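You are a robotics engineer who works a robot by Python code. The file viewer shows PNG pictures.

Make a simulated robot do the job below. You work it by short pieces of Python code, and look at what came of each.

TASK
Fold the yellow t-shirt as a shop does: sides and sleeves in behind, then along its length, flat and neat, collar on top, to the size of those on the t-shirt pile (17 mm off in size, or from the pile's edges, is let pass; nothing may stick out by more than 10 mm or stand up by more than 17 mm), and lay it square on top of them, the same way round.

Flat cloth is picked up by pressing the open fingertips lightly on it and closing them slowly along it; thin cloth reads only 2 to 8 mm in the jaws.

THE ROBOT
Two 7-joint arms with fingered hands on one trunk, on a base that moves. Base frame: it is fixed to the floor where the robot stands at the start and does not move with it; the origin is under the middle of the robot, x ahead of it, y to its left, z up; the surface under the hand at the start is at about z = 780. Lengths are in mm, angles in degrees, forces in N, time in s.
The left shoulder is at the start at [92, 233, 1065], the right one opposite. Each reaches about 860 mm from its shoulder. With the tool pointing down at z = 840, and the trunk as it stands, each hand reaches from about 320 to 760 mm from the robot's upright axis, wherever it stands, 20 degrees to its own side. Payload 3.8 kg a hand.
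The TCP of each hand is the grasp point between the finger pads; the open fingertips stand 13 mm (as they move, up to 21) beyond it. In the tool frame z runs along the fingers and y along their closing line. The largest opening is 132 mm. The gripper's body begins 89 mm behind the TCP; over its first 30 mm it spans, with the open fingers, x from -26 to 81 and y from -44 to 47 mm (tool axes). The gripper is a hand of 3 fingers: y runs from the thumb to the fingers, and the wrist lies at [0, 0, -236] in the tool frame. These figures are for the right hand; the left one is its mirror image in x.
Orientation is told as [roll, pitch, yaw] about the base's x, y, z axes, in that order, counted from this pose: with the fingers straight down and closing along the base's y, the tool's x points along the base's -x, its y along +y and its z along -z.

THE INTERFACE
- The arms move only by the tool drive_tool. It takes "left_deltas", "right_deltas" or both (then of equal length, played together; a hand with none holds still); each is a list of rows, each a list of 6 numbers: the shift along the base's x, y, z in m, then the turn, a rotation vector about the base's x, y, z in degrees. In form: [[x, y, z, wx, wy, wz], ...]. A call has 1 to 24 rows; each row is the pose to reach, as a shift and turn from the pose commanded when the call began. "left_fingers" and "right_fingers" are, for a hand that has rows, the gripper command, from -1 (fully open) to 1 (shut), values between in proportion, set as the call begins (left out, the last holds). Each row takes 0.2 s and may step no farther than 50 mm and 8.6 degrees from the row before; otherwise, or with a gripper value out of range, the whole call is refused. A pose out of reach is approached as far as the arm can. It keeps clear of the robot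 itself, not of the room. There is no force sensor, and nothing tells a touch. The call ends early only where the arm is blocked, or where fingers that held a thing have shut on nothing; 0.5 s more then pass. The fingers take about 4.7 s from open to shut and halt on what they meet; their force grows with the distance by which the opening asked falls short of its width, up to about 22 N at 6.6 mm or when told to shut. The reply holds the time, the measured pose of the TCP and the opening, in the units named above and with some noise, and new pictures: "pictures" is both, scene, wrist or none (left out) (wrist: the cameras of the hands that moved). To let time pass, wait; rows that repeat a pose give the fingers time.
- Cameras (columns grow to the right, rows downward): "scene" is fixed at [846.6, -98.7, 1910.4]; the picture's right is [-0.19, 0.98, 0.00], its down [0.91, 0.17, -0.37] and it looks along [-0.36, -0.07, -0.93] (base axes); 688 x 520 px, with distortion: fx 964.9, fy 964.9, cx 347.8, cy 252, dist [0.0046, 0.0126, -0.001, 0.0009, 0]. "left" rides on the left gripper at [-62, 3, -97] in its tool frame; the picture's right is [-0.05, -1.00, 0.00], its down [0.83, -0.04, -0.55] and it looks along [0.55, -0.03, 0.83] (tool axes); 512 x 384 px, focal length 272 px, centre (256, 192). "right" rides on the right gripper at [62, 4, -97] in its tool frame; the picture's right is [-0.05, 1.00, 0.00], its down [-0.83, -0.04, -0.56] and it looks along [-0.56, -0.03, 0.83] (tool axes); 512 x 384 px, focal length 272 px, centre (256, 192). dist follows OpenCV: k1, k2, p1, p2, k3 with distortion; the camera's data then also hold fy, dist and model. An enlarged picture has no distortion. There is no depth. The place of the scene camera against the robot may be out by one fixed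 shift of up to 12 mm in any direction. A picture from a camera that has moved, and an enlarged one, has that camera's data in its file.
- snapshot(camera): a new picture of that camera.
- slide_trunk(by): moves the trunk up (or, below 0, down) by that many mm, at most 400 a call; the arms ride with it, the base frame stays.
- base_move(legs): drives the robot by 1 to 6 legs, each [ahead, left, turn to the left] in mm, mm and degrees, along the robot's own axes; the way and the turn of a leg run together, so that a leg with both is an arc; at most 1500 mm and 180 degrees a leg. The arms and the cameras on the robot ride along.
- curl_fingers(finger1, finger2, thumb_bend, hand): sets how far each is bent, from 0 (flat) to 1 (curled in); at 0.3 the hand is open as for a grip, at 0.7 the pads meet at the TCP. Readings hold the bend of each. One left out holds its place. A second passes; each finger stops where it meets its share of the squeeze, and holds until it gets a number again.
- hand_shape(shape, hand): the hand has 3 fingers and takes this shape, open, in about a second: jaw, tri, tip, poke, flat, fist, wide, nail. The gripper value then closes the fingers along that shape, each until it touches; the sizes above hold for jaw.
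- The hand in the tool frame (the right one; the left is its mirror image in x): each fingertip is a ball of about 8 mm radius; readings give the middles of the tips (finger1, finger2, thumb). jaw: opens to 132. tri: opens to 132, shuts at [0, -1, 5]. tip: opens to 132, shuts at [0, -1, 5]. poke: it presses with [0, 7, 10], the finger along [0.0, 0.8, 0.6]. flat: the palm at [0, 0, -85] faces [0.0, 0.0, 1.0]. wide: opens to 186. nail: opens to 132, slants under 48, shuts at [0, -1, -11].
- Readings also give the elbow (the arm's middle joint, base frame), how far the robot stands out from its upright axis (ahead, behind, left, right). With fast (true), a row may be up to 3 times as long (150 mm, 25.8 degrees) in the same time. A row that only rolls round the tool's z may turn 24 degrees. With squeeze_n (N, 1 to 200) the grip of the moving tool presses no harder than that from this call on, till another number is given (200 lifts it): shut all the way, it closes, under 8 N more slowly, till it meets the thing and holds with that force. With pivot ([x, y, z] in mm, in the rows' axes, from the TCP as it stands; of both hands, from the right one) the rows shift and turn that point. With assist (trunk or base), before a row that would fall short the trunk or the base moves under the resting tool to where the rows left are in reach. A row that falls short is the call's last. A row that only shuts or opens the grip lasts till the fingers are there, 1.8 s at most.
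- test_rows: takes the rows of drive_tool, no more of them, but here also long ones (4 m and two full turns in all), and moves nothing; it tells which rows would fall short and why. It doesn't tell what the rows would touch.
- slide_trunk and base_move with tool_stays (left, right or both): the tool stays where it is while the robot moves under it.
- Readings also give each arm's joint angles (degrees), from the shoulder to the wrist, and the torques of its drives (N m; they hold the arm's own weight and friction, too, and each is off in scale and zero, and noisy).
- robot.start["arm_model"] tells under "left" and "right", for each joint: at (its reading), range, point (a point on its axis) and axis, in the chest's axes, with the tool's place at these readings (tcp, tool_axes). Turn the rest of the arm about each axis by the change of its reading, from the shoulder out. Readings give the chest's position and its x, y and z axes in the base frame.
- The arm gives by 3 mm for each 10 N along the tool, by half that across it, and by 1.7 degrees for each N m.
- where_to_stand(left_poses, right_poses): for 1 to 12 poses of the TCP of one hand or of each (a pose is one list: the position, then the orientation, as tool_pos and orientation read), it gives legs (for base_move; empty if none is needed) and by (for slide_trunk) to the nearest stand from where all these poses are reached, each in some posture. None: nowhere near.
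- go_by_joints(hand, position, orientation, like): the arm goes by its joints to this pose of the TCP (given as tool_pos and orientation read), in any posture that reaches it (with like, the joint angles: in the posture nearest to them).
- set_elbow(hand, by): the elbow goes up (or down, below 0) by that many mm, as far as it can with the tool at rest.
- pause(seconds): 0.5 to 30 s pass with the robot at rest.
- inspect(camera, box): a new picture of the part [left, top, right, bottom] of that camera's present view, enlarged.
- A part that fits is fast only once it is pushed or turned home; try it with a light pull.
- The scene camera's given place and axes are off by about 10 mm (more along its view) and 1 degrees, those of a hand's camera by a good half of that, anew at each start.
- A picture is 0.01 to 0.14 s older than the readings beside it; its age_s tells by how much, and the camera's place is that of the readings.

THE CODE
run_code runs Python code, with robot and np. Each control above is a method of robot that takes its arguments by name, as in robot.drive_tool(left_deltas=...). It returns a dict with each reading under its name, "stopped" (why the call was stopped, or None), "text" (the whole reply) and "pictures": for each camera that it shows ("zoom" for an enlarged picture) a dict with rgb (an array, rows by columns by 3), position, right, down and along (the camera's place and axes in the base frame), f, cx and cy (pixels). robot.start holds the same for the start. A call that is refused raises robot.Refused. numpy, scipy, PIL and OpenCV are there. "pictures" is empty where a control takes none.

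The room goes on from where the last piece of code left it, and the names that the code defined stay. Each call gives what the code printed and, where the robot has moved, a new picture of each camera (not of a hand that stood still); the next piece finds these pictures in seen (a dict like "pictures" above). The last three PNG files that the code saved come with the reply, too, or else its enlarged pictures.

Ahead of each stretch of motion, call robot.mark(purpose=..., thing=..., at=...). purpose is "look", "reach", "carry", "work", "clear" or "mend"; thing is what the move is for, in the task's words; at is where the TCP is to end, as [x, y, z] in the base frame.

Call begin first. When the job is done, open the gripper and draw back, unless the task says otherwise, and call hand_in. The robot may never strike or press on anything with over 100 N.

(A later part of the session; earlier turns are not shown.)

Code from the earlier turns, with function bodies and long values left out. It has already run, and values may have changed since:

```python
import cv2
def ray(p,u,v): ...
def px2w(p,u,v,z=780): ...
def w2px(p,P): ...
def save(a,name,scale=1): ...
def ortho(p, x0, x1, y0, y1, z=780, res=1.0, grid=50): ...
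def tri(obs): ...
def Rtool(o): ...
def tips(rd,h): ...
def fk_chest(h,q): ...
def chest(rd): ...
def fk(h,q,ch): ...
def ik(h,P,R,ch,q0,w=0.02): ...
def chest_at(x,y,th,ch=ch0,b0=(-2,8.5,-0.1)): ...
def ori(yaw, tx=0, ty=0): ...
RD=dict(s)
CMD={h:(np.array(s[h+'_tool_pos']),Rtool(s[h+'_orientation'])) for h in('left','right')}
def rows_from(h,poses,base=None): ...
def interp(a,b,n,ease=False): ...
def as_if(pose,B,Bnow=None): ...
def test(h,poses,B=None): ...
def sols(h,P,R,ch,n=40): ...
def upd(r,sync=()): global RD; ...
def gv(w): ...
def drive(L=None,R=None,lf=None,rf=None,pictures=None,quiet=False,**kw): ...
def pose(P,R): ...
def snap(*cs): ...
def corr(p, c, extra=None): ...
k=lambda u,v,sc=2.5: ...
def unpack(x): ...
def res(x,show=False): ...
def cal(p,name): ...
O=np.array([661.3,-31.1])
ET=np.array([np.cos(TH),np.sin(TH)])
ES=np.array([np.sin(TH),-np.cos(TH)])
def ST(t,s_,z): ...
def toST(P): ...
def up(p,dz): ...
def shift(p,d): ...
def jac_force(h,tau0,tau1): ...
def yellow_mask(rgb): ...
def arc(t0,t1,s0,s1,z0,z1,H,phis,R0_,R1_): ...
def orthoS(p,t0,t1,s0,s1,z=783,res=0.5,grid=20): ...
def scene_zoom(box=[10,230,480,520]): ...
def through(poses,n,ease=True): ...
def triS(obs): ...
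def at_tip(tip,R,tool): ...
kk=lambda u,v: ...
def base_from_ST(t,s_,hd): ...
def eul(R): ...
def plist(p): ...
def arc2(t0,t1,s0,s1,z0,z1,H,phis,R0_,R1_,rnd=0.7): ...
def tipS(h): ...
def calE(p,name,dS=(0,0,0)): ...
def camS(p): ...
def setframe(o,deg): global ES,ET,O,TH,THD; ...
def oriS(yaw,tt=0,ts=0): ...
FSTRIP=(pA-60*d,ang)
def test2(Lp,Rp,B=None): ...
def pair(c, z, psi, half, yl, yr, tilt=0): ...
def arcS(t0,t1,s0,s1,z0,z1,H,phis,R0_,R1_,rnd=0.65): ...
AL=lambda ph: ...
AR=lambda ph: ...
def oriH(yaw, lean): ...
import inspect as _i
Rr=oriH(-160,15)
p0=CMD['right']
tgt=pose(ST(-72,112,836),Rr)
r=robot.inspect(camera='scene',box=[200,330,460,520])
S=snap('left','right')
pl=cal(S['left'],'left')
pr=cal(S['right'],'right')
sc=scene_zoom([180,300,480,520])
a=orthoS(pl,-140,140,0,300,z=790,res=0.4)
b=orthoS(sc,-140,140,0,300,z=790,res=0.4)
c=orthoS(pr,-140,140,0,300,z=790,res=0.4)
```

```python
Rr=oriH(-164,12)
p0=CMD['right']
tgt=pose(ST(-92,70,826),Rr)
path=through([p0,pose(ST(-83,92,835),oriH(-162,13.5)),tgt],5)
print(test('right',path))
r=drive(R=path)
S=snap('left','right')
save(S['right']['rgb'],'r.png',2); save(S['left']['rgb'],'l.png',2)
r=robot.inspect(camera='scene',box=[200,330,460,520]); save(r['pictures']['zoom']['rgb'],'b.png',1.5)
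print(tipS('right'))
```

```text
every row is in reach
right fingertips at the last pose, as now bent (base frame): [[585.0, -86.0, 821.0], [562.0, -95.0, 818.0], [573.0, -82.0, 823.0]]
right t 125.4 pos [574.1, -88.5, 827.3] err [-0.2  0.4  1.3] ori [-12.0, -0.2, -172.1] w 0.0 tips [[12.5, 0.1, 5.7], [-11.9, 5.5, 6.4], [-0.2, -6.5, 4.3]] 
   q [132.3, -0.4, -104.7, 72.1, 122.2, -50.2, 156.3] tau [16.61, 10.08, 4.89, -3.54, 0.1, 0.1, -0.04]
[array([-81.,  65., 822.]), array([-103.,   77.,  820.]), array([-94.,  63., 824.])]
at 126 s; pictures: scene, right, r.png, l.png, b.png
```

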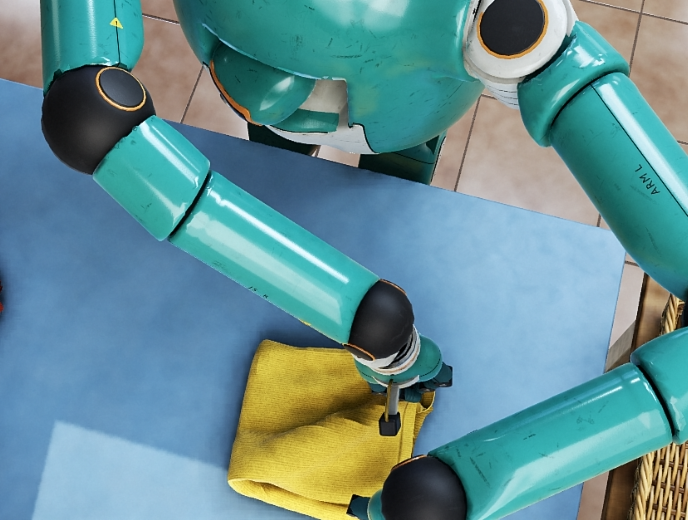

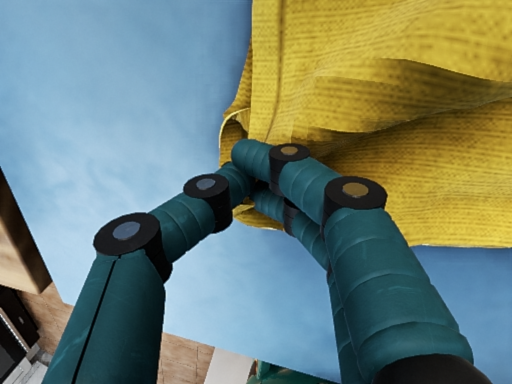

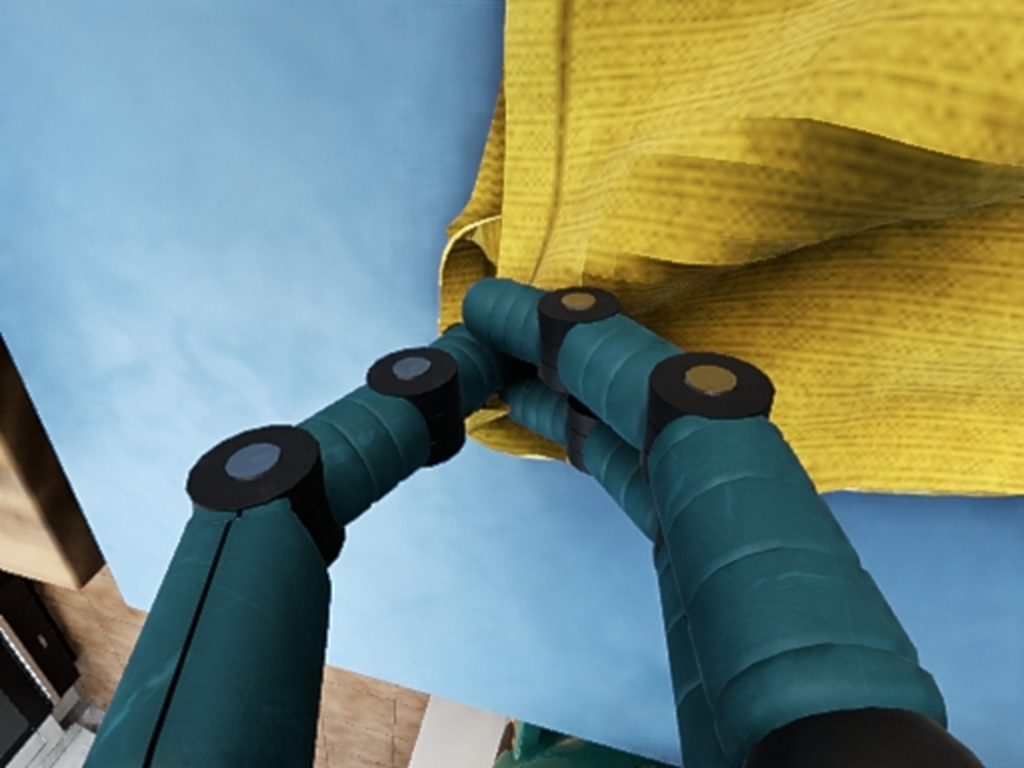

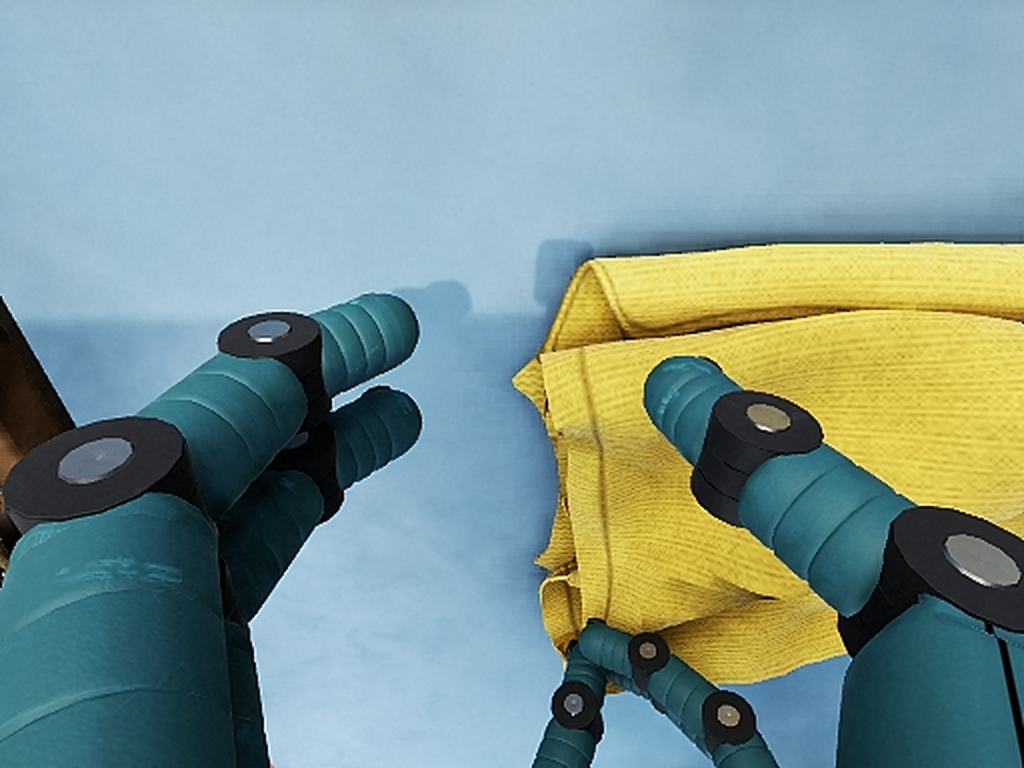

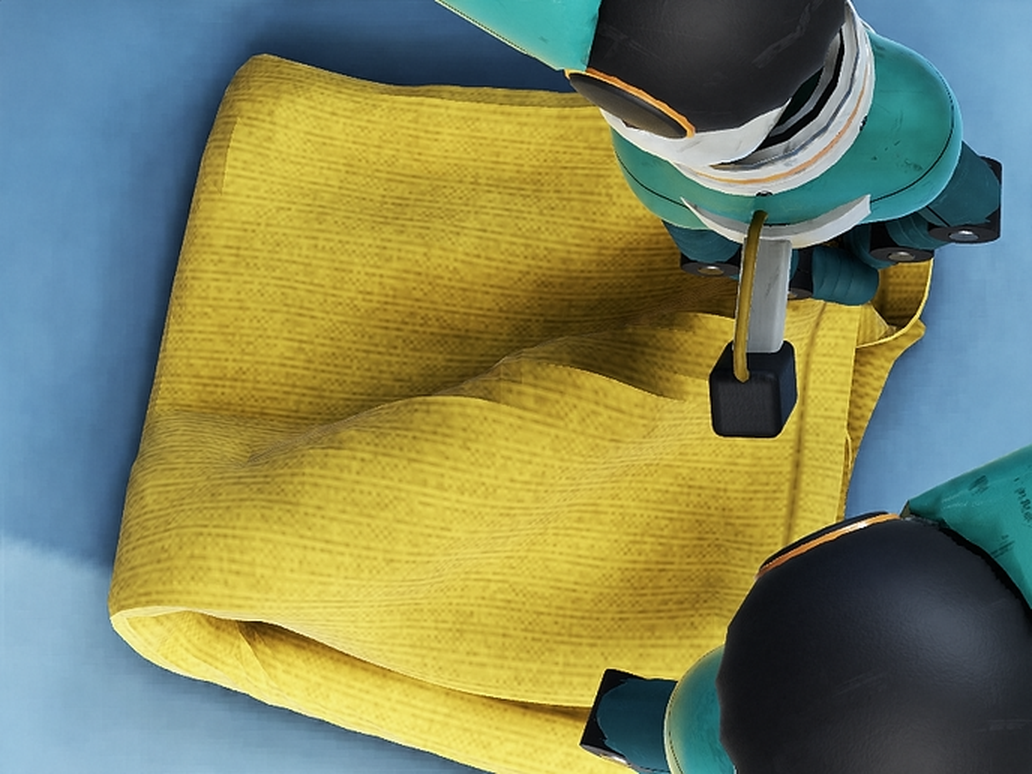

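```python
r=robot.inspect(camera='left',box=[240,230,430,372]); save(r['pictures']['zoom']['rgb'],'a.png',2)
r=robot.inspect(camera='right',box=[190,80,400,238]); save(r['pictures']['zoom']['rgb'],'c.png',2)
sc=scene_zoom([180,300,480,520]); b=orthoS(sc,-140,140,0,300,z=800,res=0.4); save(b,'b.png',1.3)
```

```text
at 126 s; pictures: a.png, c.png, b.png
```

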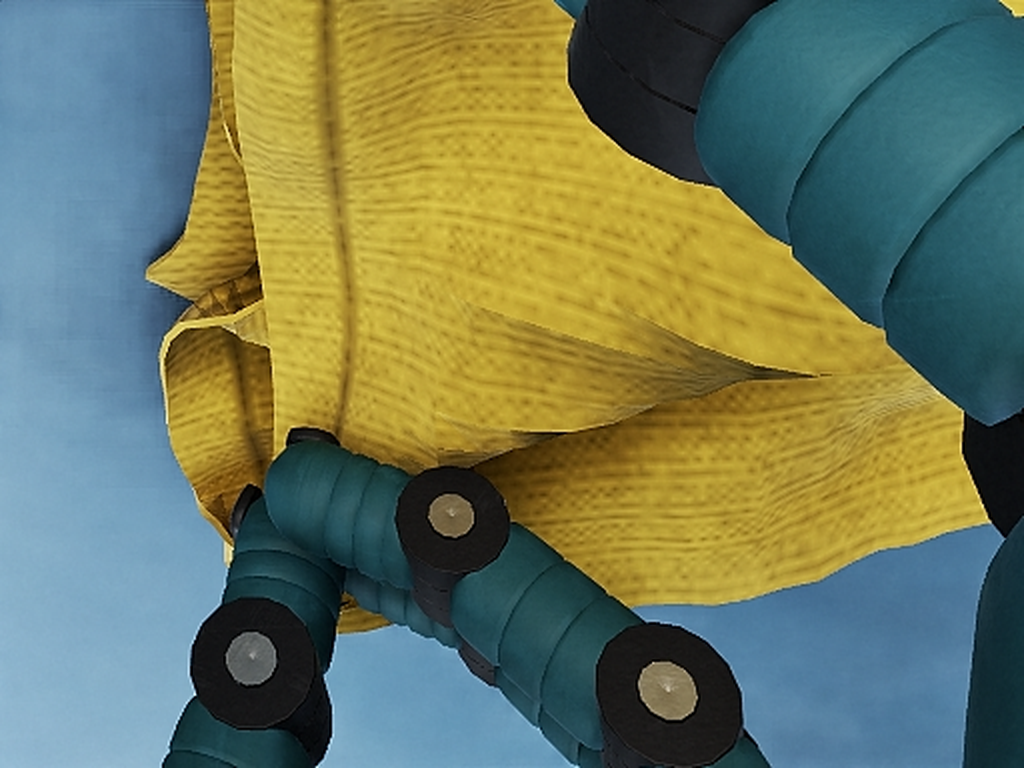

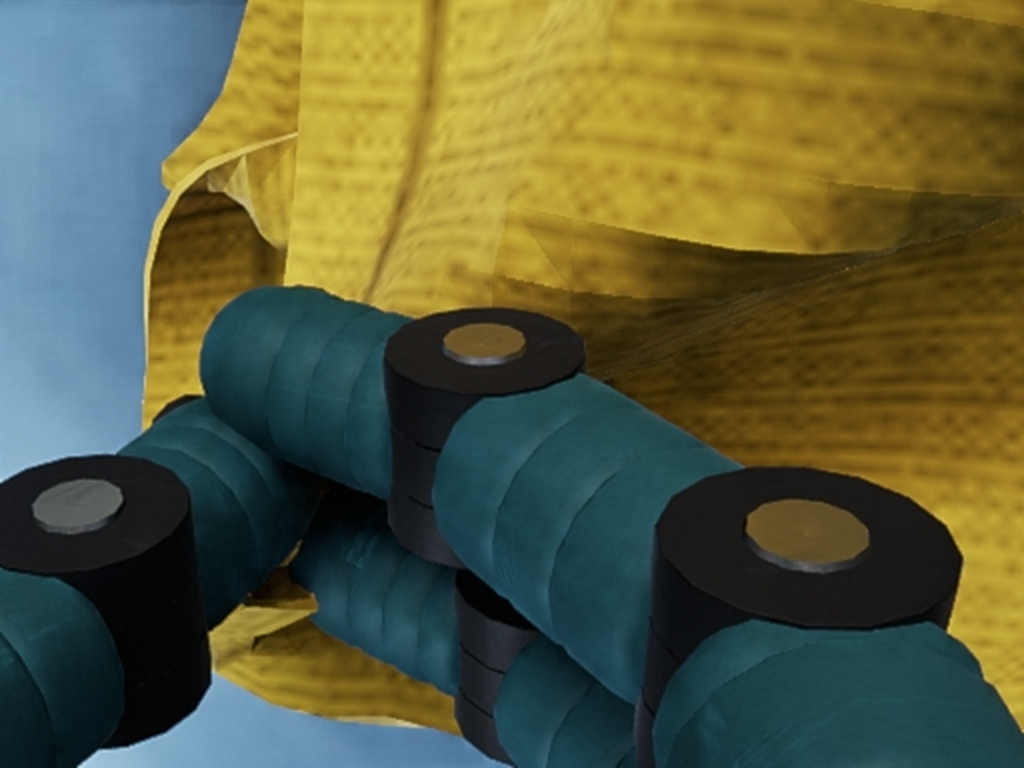

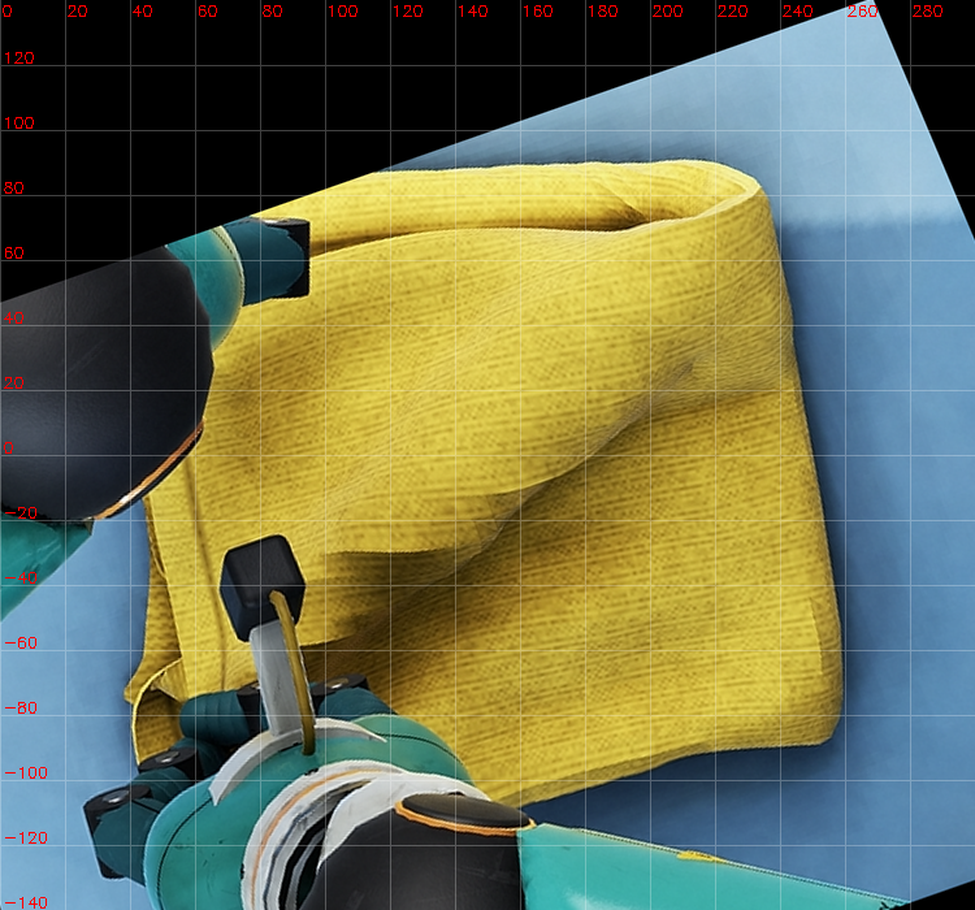

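```python
pL=pose(ST(20,-45,838),oriS(0,0,42))
Lp=through([CMD['left'],pose(ST(52,-15,862),oriS(0,0,18)),pL],8)
Rp=interp(CMD['right'],pose(ST(-78,70,836),oriH(-164,12)),8,True)
print(test2(Lp,Rp))
robot.mark(purpose='look',thing='layers at the open end of the yellow t-shirt',at=list(map(float,pL[0])))
r=drive(L=Lp,R=Rp)
S=snap('left','right')
save(S['left']['rgb'],'l.png',2)
r=robot.inspect(camera='scene',box=[200,330,460,520]); save(r['pictures']['zoom']['rgb'],'b.png',1.5)
print(tipS('right'))
```

```text
every row is in reach
left t 127.8 pos [700.7, 9.3, 838.3] err [-0.3 -0.3  0.3] ori [-42.2, 0.0, -7.9] w 48.1 tips [[-12.3, 32.5, 4.9], [12.6, 31.8, 4.4], [0.4, -32.9, 4.2]] 
   q [65.5, 97.6, -70.1, 89.5, -31.4, 61.3, -101.4] tau [4.21, 15.64, 5.24, 1.21, 0.42, 0.19, 0.02]
right t 127.8 pos [587.5, -90.7, 836.1] err [-0.6  0.1  0.1] ori [-12.1, -0.2, -172.0] w 0.0 tips [[12.5, 0.1, 5.7], [-11.9, 5.5, 6.4], [-0.2, -6.5, 4.3]] 
   q [131.6, 0.0, -103.6, 69.5, 122.8, -52.6, 153.7] tau [17.9, 10.03, 4.69, -4.23, 0.09, 0.24, 0.01]
[array([-67.,  65., 830.]), array([-89.,  77., 829.]), array([-81.,  63., 833.])]
at 128 s; pictures: scene, right, left, l.png, b.png
```

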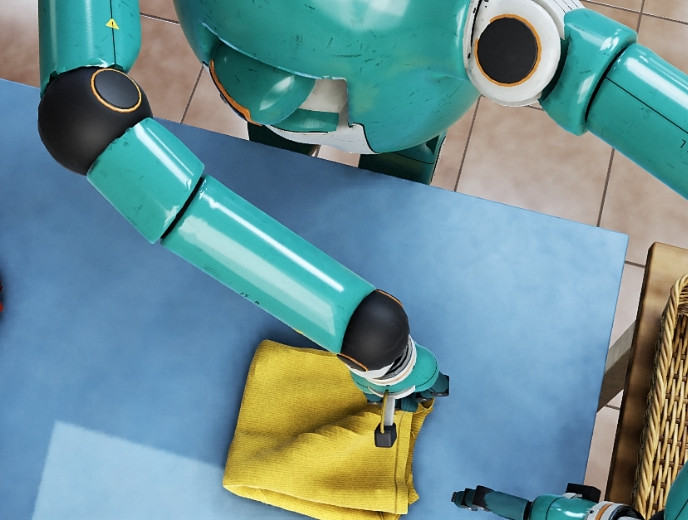

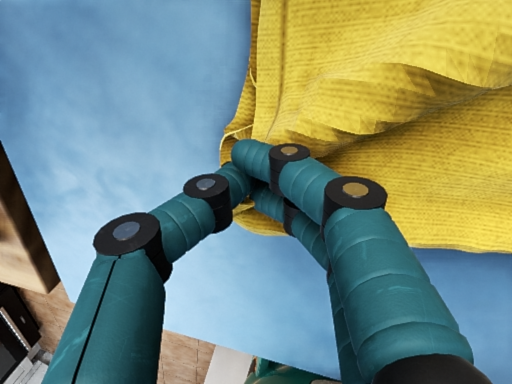

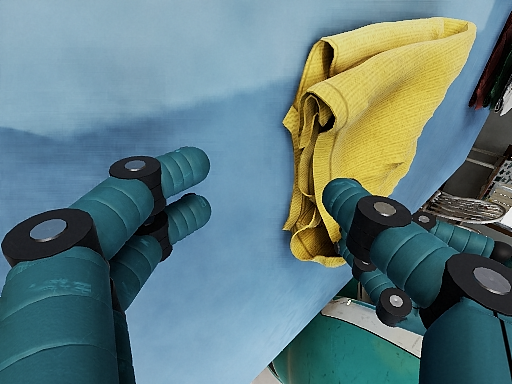

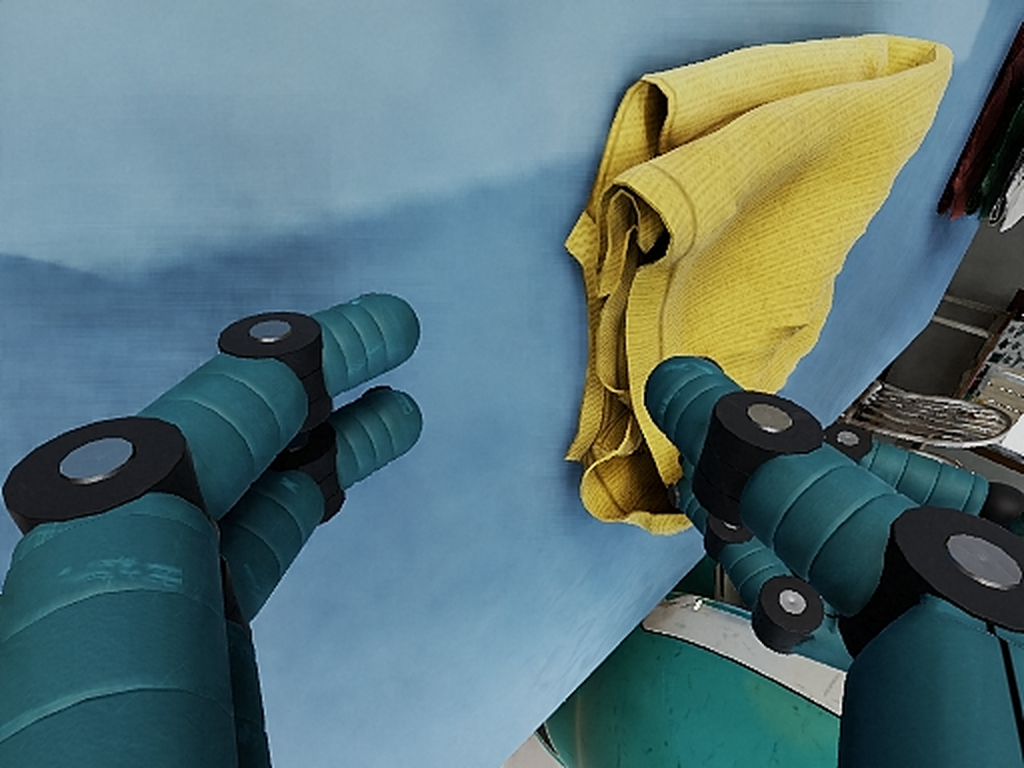

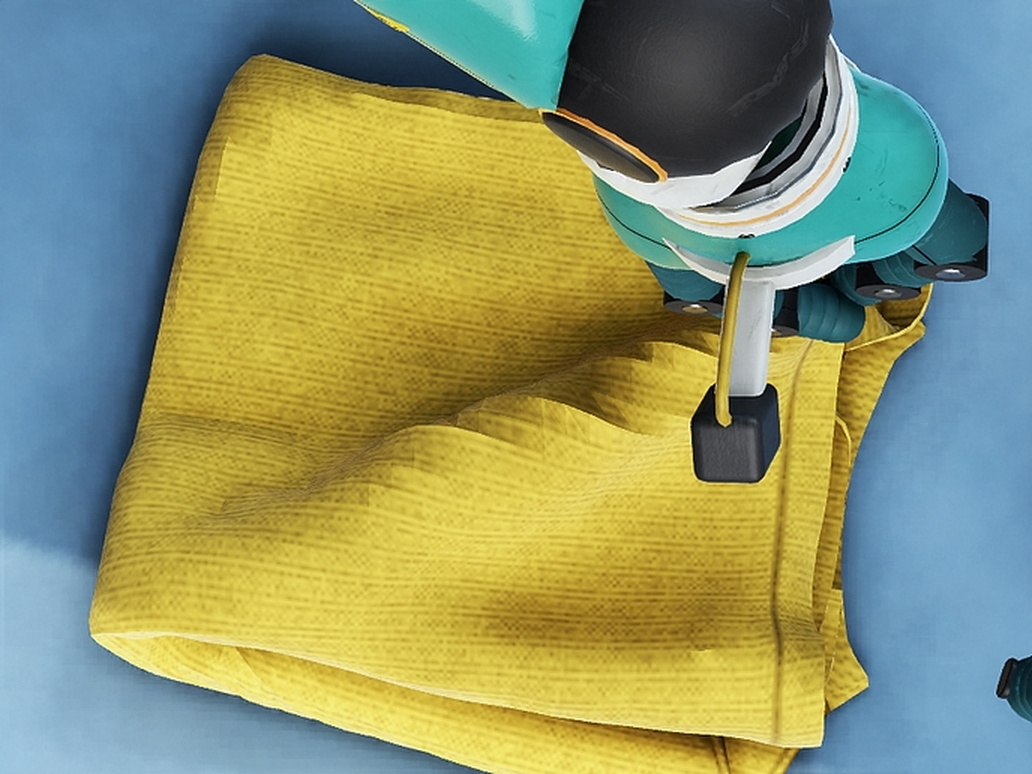

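```python
def upright(p,target,f=900,size=(1100,700)):
    # virtual camera at the same place, level, looking at target
    C=np.array(p['position'],float); a=np.array(target,float)-C; a/=np.linalg.norm(a)
    rt=np.cross(a,[0,0,1.]); rt/=np.linalg.norm(rt); dn=np.cross(a,rt)
    W,H=size; u,v=np.meshgrid(np.arange(W),np.arange(H))
    D=a+((u-W/2)/f)[...,None]*rt+((v-H/2)/f)[...,None]*dn
    uv,d=w2px(p,C+200*D.reshape(-1,3)); uv[d<=0]=-1
    m=uv.reshape(H,W,2).astype(np.float32)
    im=cv2.remap(p['rgb'],m[...,0],m[...,1],cv2.INTER_CUBIC)
    return dict(rgb=im,position=C,right=rt,down=dn,along=a,f=f,cx=W/2,cy=H/2)
z1=cal(robot.inspect(camera='left',box=[260,10,420,130])['pictures']['zoom'],'left')
z2=cal(robot.inspect(camera='left',box=[250,80,410,200])['pictures']['zoom'],'left')
z3=cal(robot.inspect(camera='left',box=[250,165,410,285])['pictures']['zoom'],'left')
tg=ST(-15,45,805)
ims=[upright(z,tg,1100) for z in (z1,z2,z3)]
im=ims[0]['rgb'].copy()
for q in ims[1:]:
    m=cv2.erode((q['rgb'].sum(2)>0).astype(np.uint8),np.ones((7,7)))>0
    im[m]=q['rgb'][m]
V=dict(ims[0]); V['rgb']=im
save(im,'a.png',1.3)
sc=scene_zoom([180,300,480,520]); b=orthoS(sc,-140,140,0,300,z=805,res=0.4); save(b,'b.png',1.3)
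print({k:(v if k!='rgb' else v.shape) for k,v in z1.items()})
```

```text
{'position': array([774.04248572,  67.41637735, 902.80617859]), 'right': array([-0.05410768, -0.74189804,  0.66832601]), 'down': array([-0.7782046 ,  0.45071379,  0.43732674]), 'along': array([-0.6256756 , -0.49643164, -0.60173555]), 'f': 870.9, 'cx': -12.8, 'cy': 582.4, 'age_s': 0.09, 'rgb': (384, 512, 3)}
at 128 s; pictures: a.png, b.png
```

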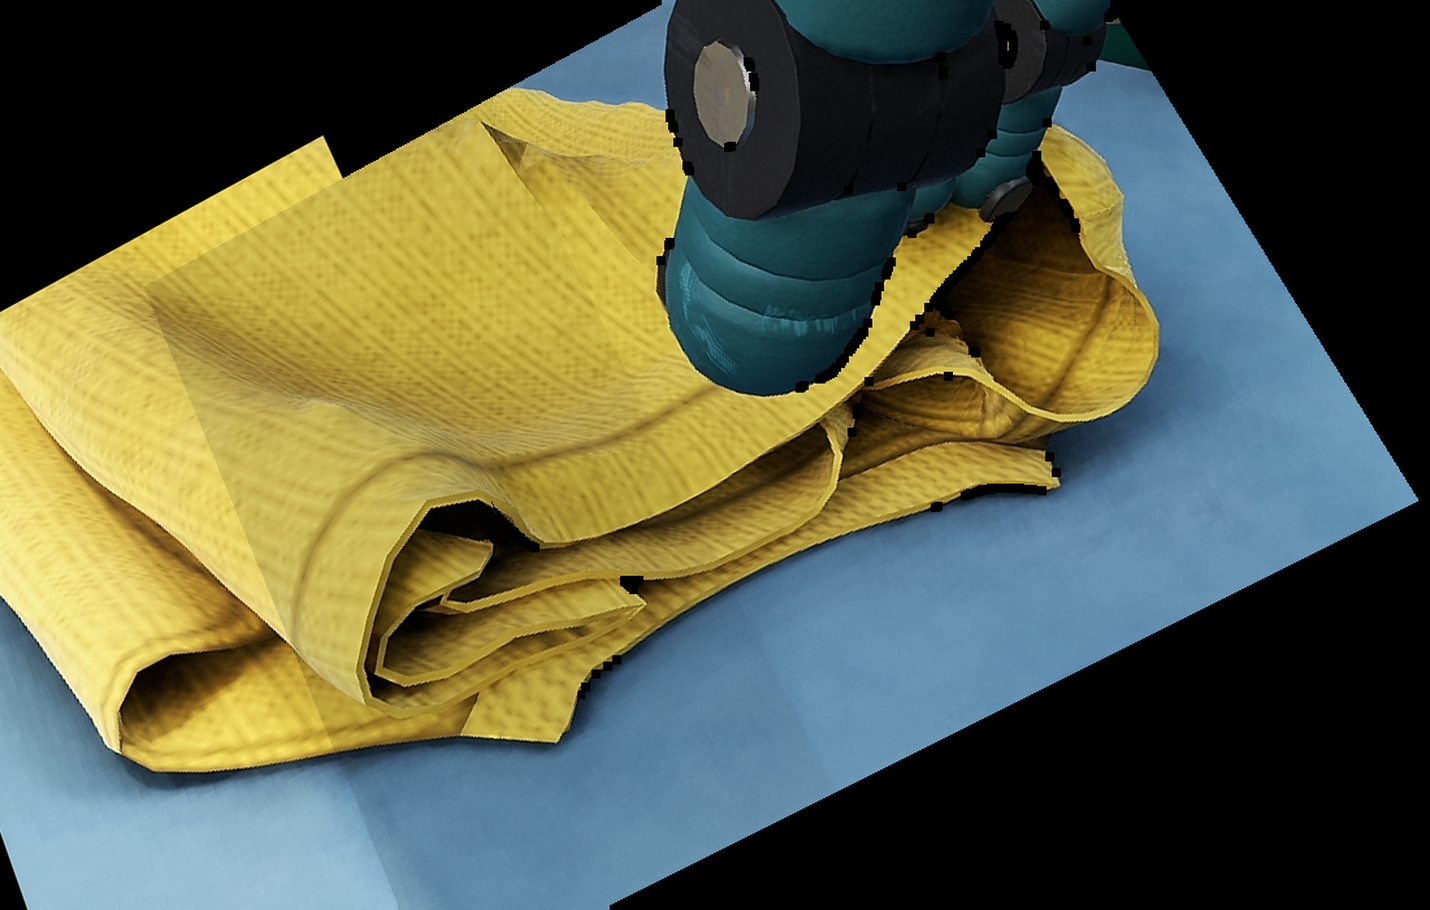

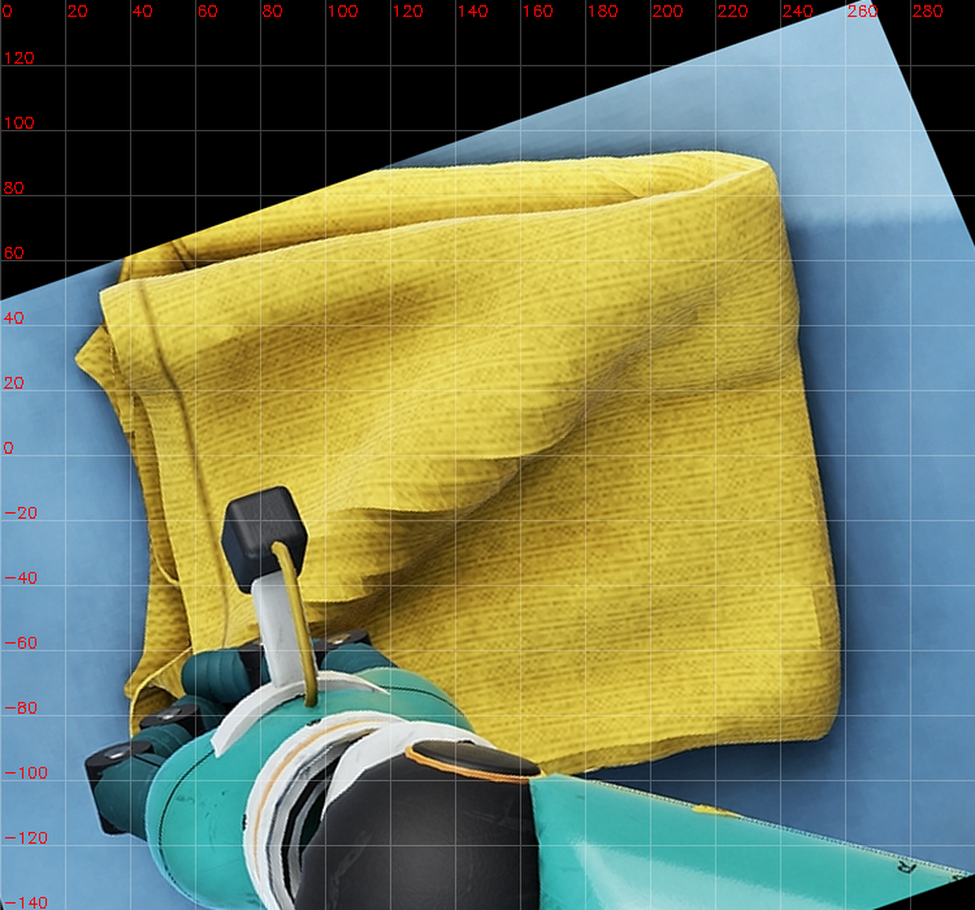

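```python
def section(p,A,B,t0,t1,z0=770,z1=850,res=0.2):
    # vertical plane through strip points A,B ; horizontal coord = t (far on the left)
    ts=np.arange(t1,t0,-res); zs=np.arange(z1,z0,-res)
    Zz,Tt=np.meshgrid(zs,ts,indexing='ij'); Ss=A[1]+(Tt-A[0])*(B[1]-A[1])/(B[0]-A[0])
    W=O+Tt.reshape(-1,1)*ET+Ss.reshape(-1,1)*ES
    uv,d=w2px(p,np.c_[W,Zz.reshape(-1)]); uv[d<=0]=-1
    m=uv.reshape(Tt.shape+(2,)).astype(np.float32)
    im=cv2.remap(p['rgb'],m[...,0],m[...,1],cv2.INTER_CUBIC).copy(); ov=im.copy()
    for t in range(int(np.ceil(t0/20)*20),int(t1),20):
        c=int((t1-t)/res); cv2.line(ov,(c,0),(c,im.shape[0]),(255,255,255),1)
    for z in range(int(np.ceil(z0/10)*10),int(z1),10):
        r_=int((z1-z)/res); cv2.line(ov,(0,r_),(im.shape[1],r_),(255,255,255),1)
    im=cv2.addWeighted(ov,0.25,im,0.75,0)
    for t in range(int(np.ceil(t0/20)*20),int(t1),20): cv2.putText(im,str(t),(int((t1-t)/res)+1,12),0,0.45,(255,0,0),1)
    for z in range(int(np.ceil(z0/10)*10),int(z1),10): cv2.putText(im,str(z),(2,int((z1-z)/res)-2),0,0.45,(255,0,0),1)
    return im
save(section(V,(50,31),(-60,56),-140,100),'a.png',1.2)
p0=cal(robot.start['pictures']['scene'],'scene')
save(orthoS(p0,-320,260,-60,560,z=781,res=0.7,grid=50),'b.png',1.2)
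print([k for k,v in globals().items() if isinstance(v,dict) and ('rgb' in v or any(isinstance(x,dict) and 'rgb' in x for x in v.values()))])
```

```text
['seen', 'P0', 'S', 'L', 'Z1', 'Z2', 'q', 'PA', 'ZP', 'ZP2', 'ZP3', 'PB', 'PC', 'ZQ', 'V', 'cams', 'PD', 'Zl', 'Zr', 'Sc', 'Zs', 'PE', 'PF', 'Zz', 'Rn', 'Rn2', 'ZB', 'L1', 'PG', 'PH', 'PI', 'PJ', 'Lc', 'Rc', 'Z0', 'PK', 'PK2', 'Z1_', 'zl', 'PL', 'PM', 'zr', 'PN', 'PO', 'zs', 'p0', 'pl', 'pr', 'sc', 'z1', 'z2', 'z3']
at 128 s; pictures: a.png, b.png
```

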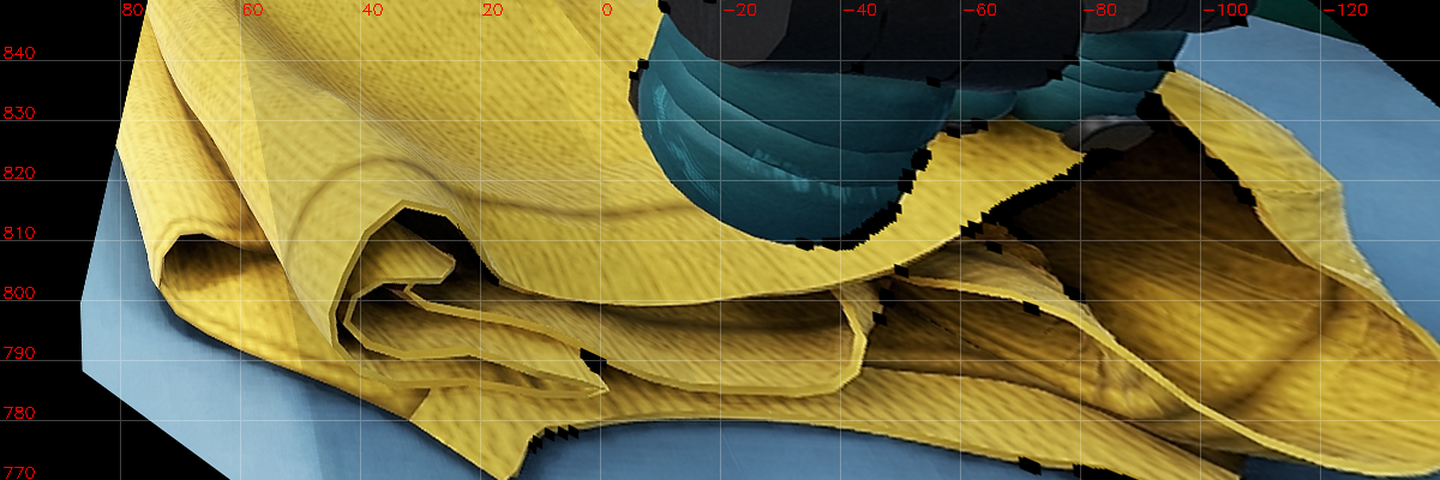

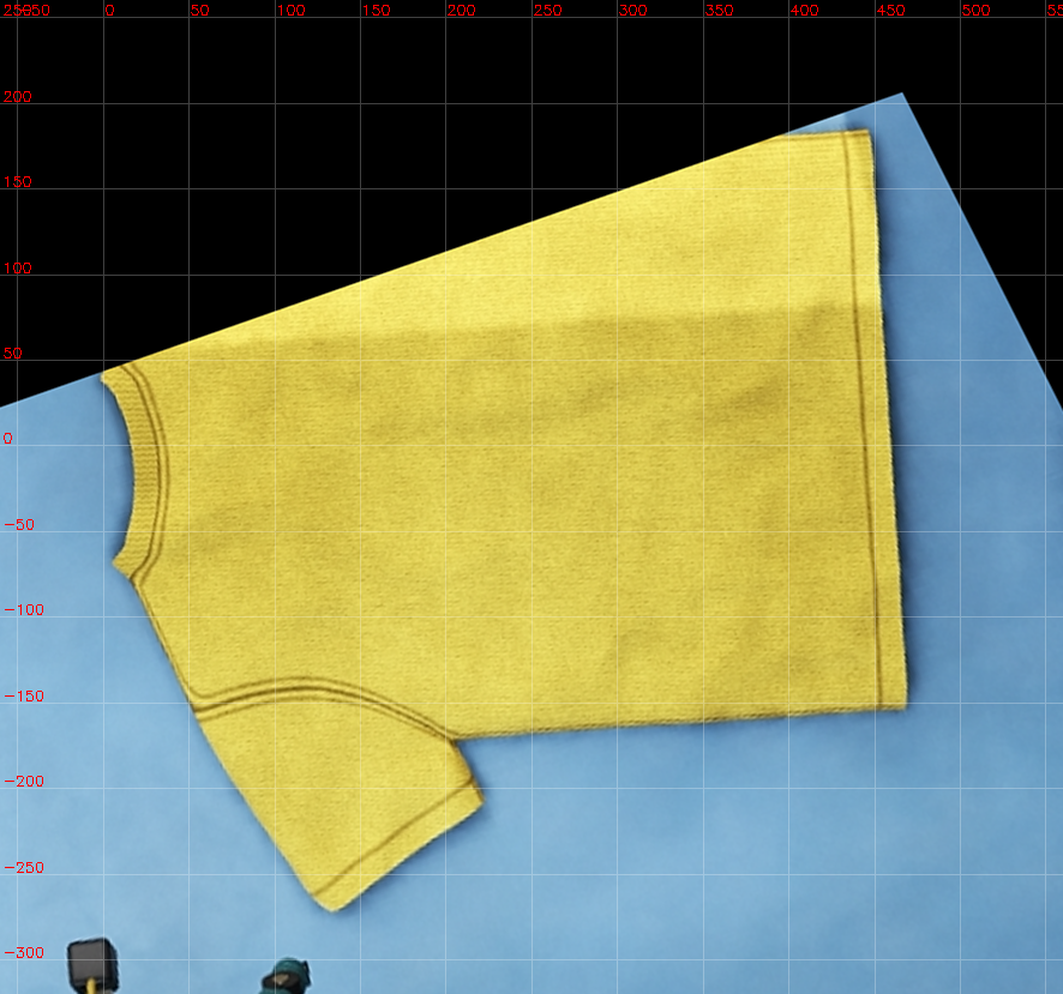

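```python
print(FSTRIP)
oP=ST(-20,30,0)[:2].copy()
FPK=(oP,-1.1); setframe(*FPK)
print('right',tipS('right'),toST(RD['right_tool_pos']), 'base',toST(RD['robot x, y, heading'][:2]+[0]))
for w in [(573,-603,0),(676,-610,0),(538,-620,0),(530,-822,0),(708,-828,0),(722,-641,0)]: print(w,toST(w).round(0))
Rl=oriS(3,0,12)
pre=pose(ST(47,19,842),Rl)
Lp=through([CMD['left'],pose(ST(48,-25,848),oriS(0,0,25)),pre],7)
print(test('left',Lp))
# reach of the swing back
def swing(n=18):
    Ls=[];Rs=[]
    for i in range(1,n+1):
        u=i/n; u=0.6*u+0.4*u*u*(3-2*u); ph=np.pi*u
        sh=min(1,u*3)
        sl=233-(233-20)*np.cos(ph); sr=238-(238-33)*np.cos(ph)
        Ls.append(pose(ST(47+38*sh,sl,810+(800-810)*u+190*np.sin(ph)),oriS(3*(1-u),0,12*(1-u))))
        Rs.append(pose(ST(-62+27*sh,sr,836+(800-836)*u+180*np.sin(ph)),oriH(-170.8-4*u,12*(1-u))))
    return Ls,Rs
Ls,Rs=swing(); print(test2(Ls,Rs))
```

```text
(array([675.03419818, -32.25232711]), np.float64(-7.913880752003644))
right [array([-51.,  30., 830.]), array([-74.,  39., 829.]), array([-64.,  26., 833.])] [-62.97794922  32.70212112] base [-467.89882464  212.6087209 ]
(573, -603, 0) [-68. 545.]
(676, -610, 0) [ 35. 550.]
(538, -620, 0) [-102.  563.]
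(530, -822, 0) [-106.  765.]
(708, -828, 0) [ 72. 768.]
(722, -641, 0) [ 82. 580.]
every row is in reach
left fingertips at the last pose, as now bent (base frame): [[708.0, -49.0, 831.0], [684.0, -49.0, 831.0], [698.0, -112.0, 845.0]]
left hand would fall short: row 18 (row 18: the arm is stretched; short by 18.0 mm and 0.0 degrees; the last pose is in reach with the trunk moved by -100.0 mm; with assist the robot looks for a place from which the rows are in reach)
at 128 s; pictures: scene
```

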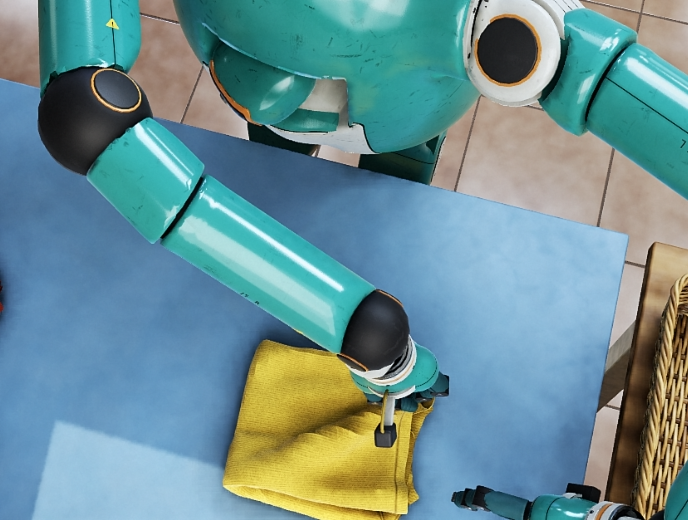

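```python
def swing(n=18,tt=16,L0=(47,20,810),R0=(-63,33,836)):
    Ls=[];Rs=[]
    for i in range(1,n+1):
        u=i/n; u=0.6*u+0.4*u*u*(3-2*u); ph=np.pi*u
        sh=min(1,u*3)
        cl=(L0[1]+445)/2; cr=(R0[1]+443)/2
        sl=cl-(cl-L0[1])*np.cos(ph); sr=cr-(cr-R0[1])*np.cos(ph)
        Ls.append(pose(ST(L0[0]+(84-L0[0])*sh,sl,L0[2]+(802-L0[2])*u+190*np.sin(ph)),oriS(3*(1-u),tt*u,12*(1-u))))
        Rs.append(pose(ST(R0[0]+(-36-R0[0])*sh,sr,R0[2]+(800-R0[2])*u+180*np.sin(ph)),oriH(-170.8-4*u,12*(1-u))))
    return Ls,Rs
for tt in (10,16):
    Ls,Rs=swing(tt=tt); print(tt,test2(Ls,Rs))
robot.mark(purpose='mend',thing='far hem corner of the yellow t-shirt',at=list(map(float,ST(47,19,810))))
r=drive(L=Lp,lf=gv(38),squeeze_n=8)
S=snap('left'); pl=cal(S['left'],'left')
save(S['left']['rgb'],'l.png',2)
print(tipS('left'))
```

```text
10 left hand would fall short: row 18 (row 18: the arm would meet the other arm; short by 20.0 mm and 1.0 degrees; another posture of the arm reaches the last pose; with assist the robot looks for a place from which the rows are in reach)
16 left hand would fall short: row 13, 14, 15, 16, 17, 18 (row 13: the arm would meet the other arm; short by 24.0 mm and 1.0 degrees; another posture of the arm reaches the last pose; with assist the robot looks for a place from which the rows are in reach)
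left t 129.7 pos [697.5, -79.4, 842.0] err [-0.2 -0.3  0. ] ori [-12.1, 0.6, 1.6] w 39.3 tips [[-12.1, 26.9, 3.9], [12.2, 27.0, 4.7], [-0.6, -29.3, 4.2]] 
   q [84.6, 88.3, -72.2, 111.7, -81.3, 65.3, -33.9] tau [5.92, 10.42, 5.6, 1.6, 0.19, -0.13, -0.09]
[array([ 58.,  -7., 832.]), array([ 33.,  -6., 832.]), array([ 49.,  49., 844.])]
at 130 s; pictures: scene, left, l.png
```

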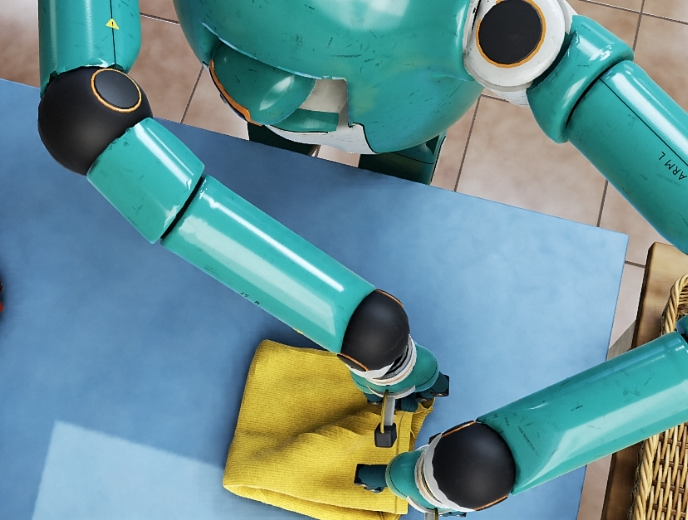

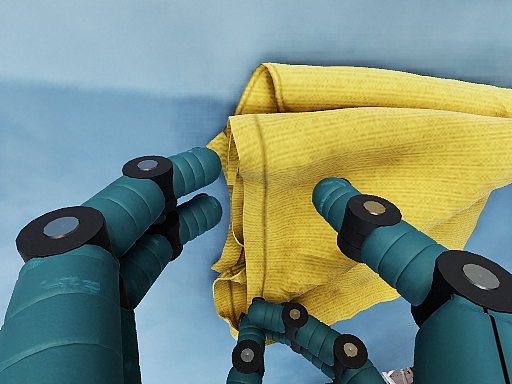

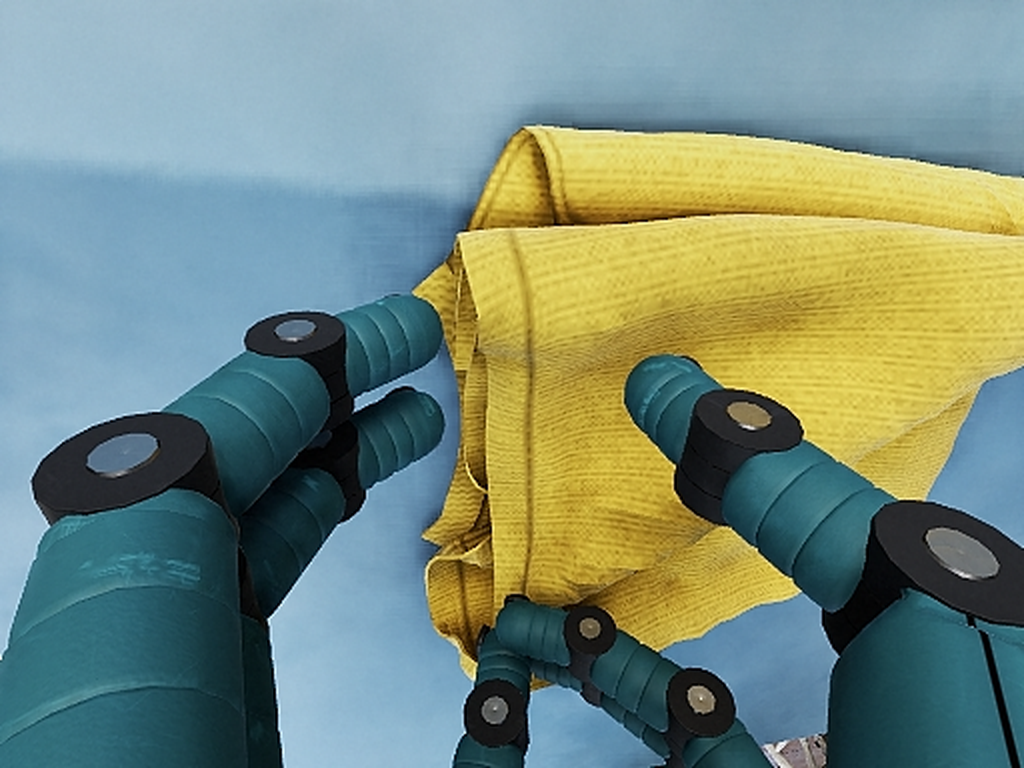

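```python
def kk(u,v,sc): return ((u+0.5)/sc-0.5,(v+0.5)/sc-0.5)
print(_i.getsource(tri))
for nm,a,b in [('outer',(362,688),(457,237)),('top',(475,498),(478,315)),('valley',(535,545),(482,352)),('far shoulder top',(148,657),(537,130)),('near collar tip',(1058,484),(421,537)),('back turn',(833,495),(468,480))]:
    print(nm,triS([(V,kk(*a,1.3)),(pl,kk(*b,2))]))
def swing(n=18,tt=8,ttr=0,ts=0,L0=(47,20,810),R0=(-63,33,836),tl=84,tr=-36,send=445):
    Ls=[];Rs=[]
    for i in range(1,n+1):
        u=i/n; u=0.6*u+0.4*u*u*(3-2*u); ph=np.pi*u
        sh=min(1,u*3)
        cl=(L0[1]+send)/2; cr=(R0[1]+send-2)/2
        sl=cl-(cl-L0[1])*np.cos(ph); sr=cr-(cr-R0[1])*np.cos(ph)
        Ls.append(pose(ST(L0[0]+(tl-L0[0])*sh,sl,L0[2]+(802-L0[2])*u+190*np.sin(ph)),oriS(3*(1-u),tt*u,12*(1-u)+ts*u)))
        Rs.append(pose(ST(R0[0]+(tr-R0[0])*sh,sr,R0[2]+(800-R0[2])*u+180*np.sin(ph)),oriS(-170.8-4*u,ttr*u,-12*(1-u))))
    return Ls,Rs
print(eul(oriH(-170.8,12)),eul(oriS(-170.8,0,-12)))
for kw in (dict(tt=5),dict(tt=7),dict(tt=10,ttr=8),dict(tt=3,ts=6),dict(tt=0,ts=10),dict(tt=14,ttr=14)):
    Ls,Rs=swing(**kw); print(kw,test2(Ls,Rs))
```

```text
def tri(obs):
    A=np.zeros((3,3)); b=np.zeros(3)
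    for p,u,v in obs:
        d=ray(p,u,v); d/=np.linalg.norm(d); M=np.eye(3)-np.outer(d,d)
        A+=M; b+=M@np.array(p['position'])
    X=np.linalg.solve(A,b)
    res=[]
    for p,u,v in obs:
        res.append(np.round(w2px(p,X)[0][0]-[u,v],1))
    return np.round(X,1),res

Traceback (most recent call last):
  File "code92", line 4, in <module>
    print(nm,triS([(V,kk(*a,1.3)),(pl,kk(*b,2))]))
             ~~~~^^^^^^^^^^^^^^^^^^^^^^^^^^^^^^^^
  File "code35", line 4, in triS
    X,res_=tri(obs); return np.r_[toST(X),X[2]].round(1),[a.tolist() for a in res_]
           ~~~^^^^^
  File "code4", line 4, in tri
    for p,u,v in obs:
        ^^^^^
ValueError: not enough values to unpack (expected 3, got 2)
at 130 s; pictures: none, as the robot has not moved
```

```python
for nm,a,b in [('outer',(362,688),(457,237)),('top',(475,498),(478,315)),('valley',(535,545),(482,352)),('far shoulder top',(148,657),(537,130)),('near collar tip',(1058,484),(421,537)),('back turn',(833,495),(468,480))]:
    print(nm,triS([(V,*kk(*a,1.3)),(pl,*kk(*b,2))]))
def swing(n=18,tt=8,ttr=0,ts=0,L0=(47,20,810),R0=(-63,33,836),tl=84,tr=-36,send=445):
    Ls=[];Rs=[]
    for i in range(1,n+1):
        u=i/n; u=0.6*u+0.4*u*u*(3-2*u); ph=np.pi*u
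        sh=min(1,u*3)
        cl=(L0[1]+send)/2; cr=(R0[1]+send-2)/2
        sl=cl-(cl-L0[1])*np.cos(ph); sr=cr-(cr-R0[1])*np.cos(ph)
        Ls.append(pose(ST(L0[0]+(tl-L0[0])*sh,sl,L0[2]+(802-L0[2])*u+190*np.sin(ph)),oriS(3*(1-u),tt*u,12*(1-u)+ts*u)))
        Rs.append(pose(ST(R0[0]+(tr-R0[0])*sh,sr,R0[2]+(800-R0[2])*u+180*np.sin(ph)),oriS(-170.8-4*u,ttr*u,-12*(1-u))))
    return Ls,Rs
print(eul(oriH(-170.8,12)),eul(oriS(-170.8,0,-12)))
for kw in (dict(tt=5),dict(tt=7),dict(tt=10,ttr=8),dict(tt=3,ts=6),dict(tt=0,ts=10),dict(tt=14,ttr=14)):
    Ls,Rs=swing(**kw); print(kw,test2(Ls,Rs))
```

```text
outer (array([ 64.5,   8.7, 795.9]), [[0.7, -0.4], [0.0, -0.2]])
top (array([ 48. ,  11.7, 813.6]), [[-15.0, 9.6], [-1.2, 5.7]])
valley (array([ 33.8,  16.3, 801.2]), [[1.9, -1.5], [0.1, -0.8]])
far shoulder top (array([ 87.8,  24.8, 800.4]), [[-22.6, 8.3], [-1.9, 8.0]])
near collar tip (array([-61.1,   1. , 784.2]), [[0.5, -0.6], [0.0, -0.2]])
back turn (array([-24.9,  17.4, 789.2]), [[6.1, -6.6], [0.3, -2.7]])
[ -12.     0.  -171.9] [ -11.85002682    1.90492956 -172.09771388]
{'tt': 5} every row is in reach
{'tt': 7} every row is in reach
{'tt': 10, 'ttr': 8} every row is in reach
{'tt': 3, 'ts': 6} every row is in reach
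{'tt': 0, 'ts': 10} every row is in reach
{'tt': 14, 'ttr': 14} every row is in reach
at 133 s; pictures: scene
```

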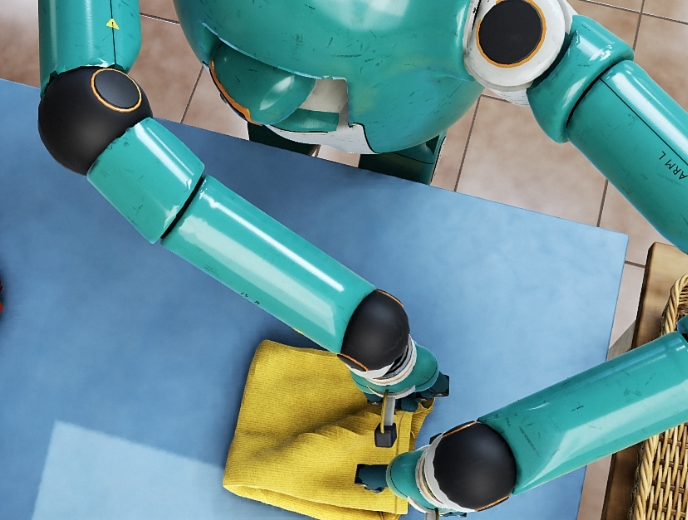

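```python
g=pose(ST(48,19,809),Rl)
r=drive(L=interp(CMD['left'],g,3,True))
r=drive(L=[g],lf=1,squeeze_n=8)
print(tipS('left'))
S=snap('left')
save(S['left']['rgb'],'l.png',2)
r=robot.inspect(camera='left',box=[180,90,360,225]); save(r['pictures']['zoom']['rgb'],'a.png',2)
```

```text
left t 136.2 pos [698.8, -79.0, 808.9] err [ 0.1  0.1 -0.1] ori [-12.2, 0.6, 1.6] w 39.3 tips [[-12.1, 26.9, 3.9], [12.2, 27.0, 4.7], [-0.6, -29.3, 4.2]] 
   q [81.4, 86.0, -73.4, 110.1, -84.2, 61.9, -34.3] tau [6.07, 10.24, 5.47, 2.45, 0.08, -0.19, -0.11]
left t 138.9 pos [698.6, -79.0, 809.3] err [-0.1  0.1  0.3] ori [-12.2, 0.6, 1.6] w 0.0 tips [[-11.9, 5.5, 7.5], [12.1, 4.0, 4.9], [0.2, -6.8, 5.1]] 
   q [81.4, 86.1, -73.4, 110.1, -84.2, 61.9, -34.2] tau [6.0, 9.76, 5.66, 2.16, 0.06, -0.01, -0.07]
[array([ 59.,  15., 801.]), array([ 36.,  17., 804.]), array([ 48.,  27., 806.])]
at 139 s; pictures: scene, left, l.png, a.png
```

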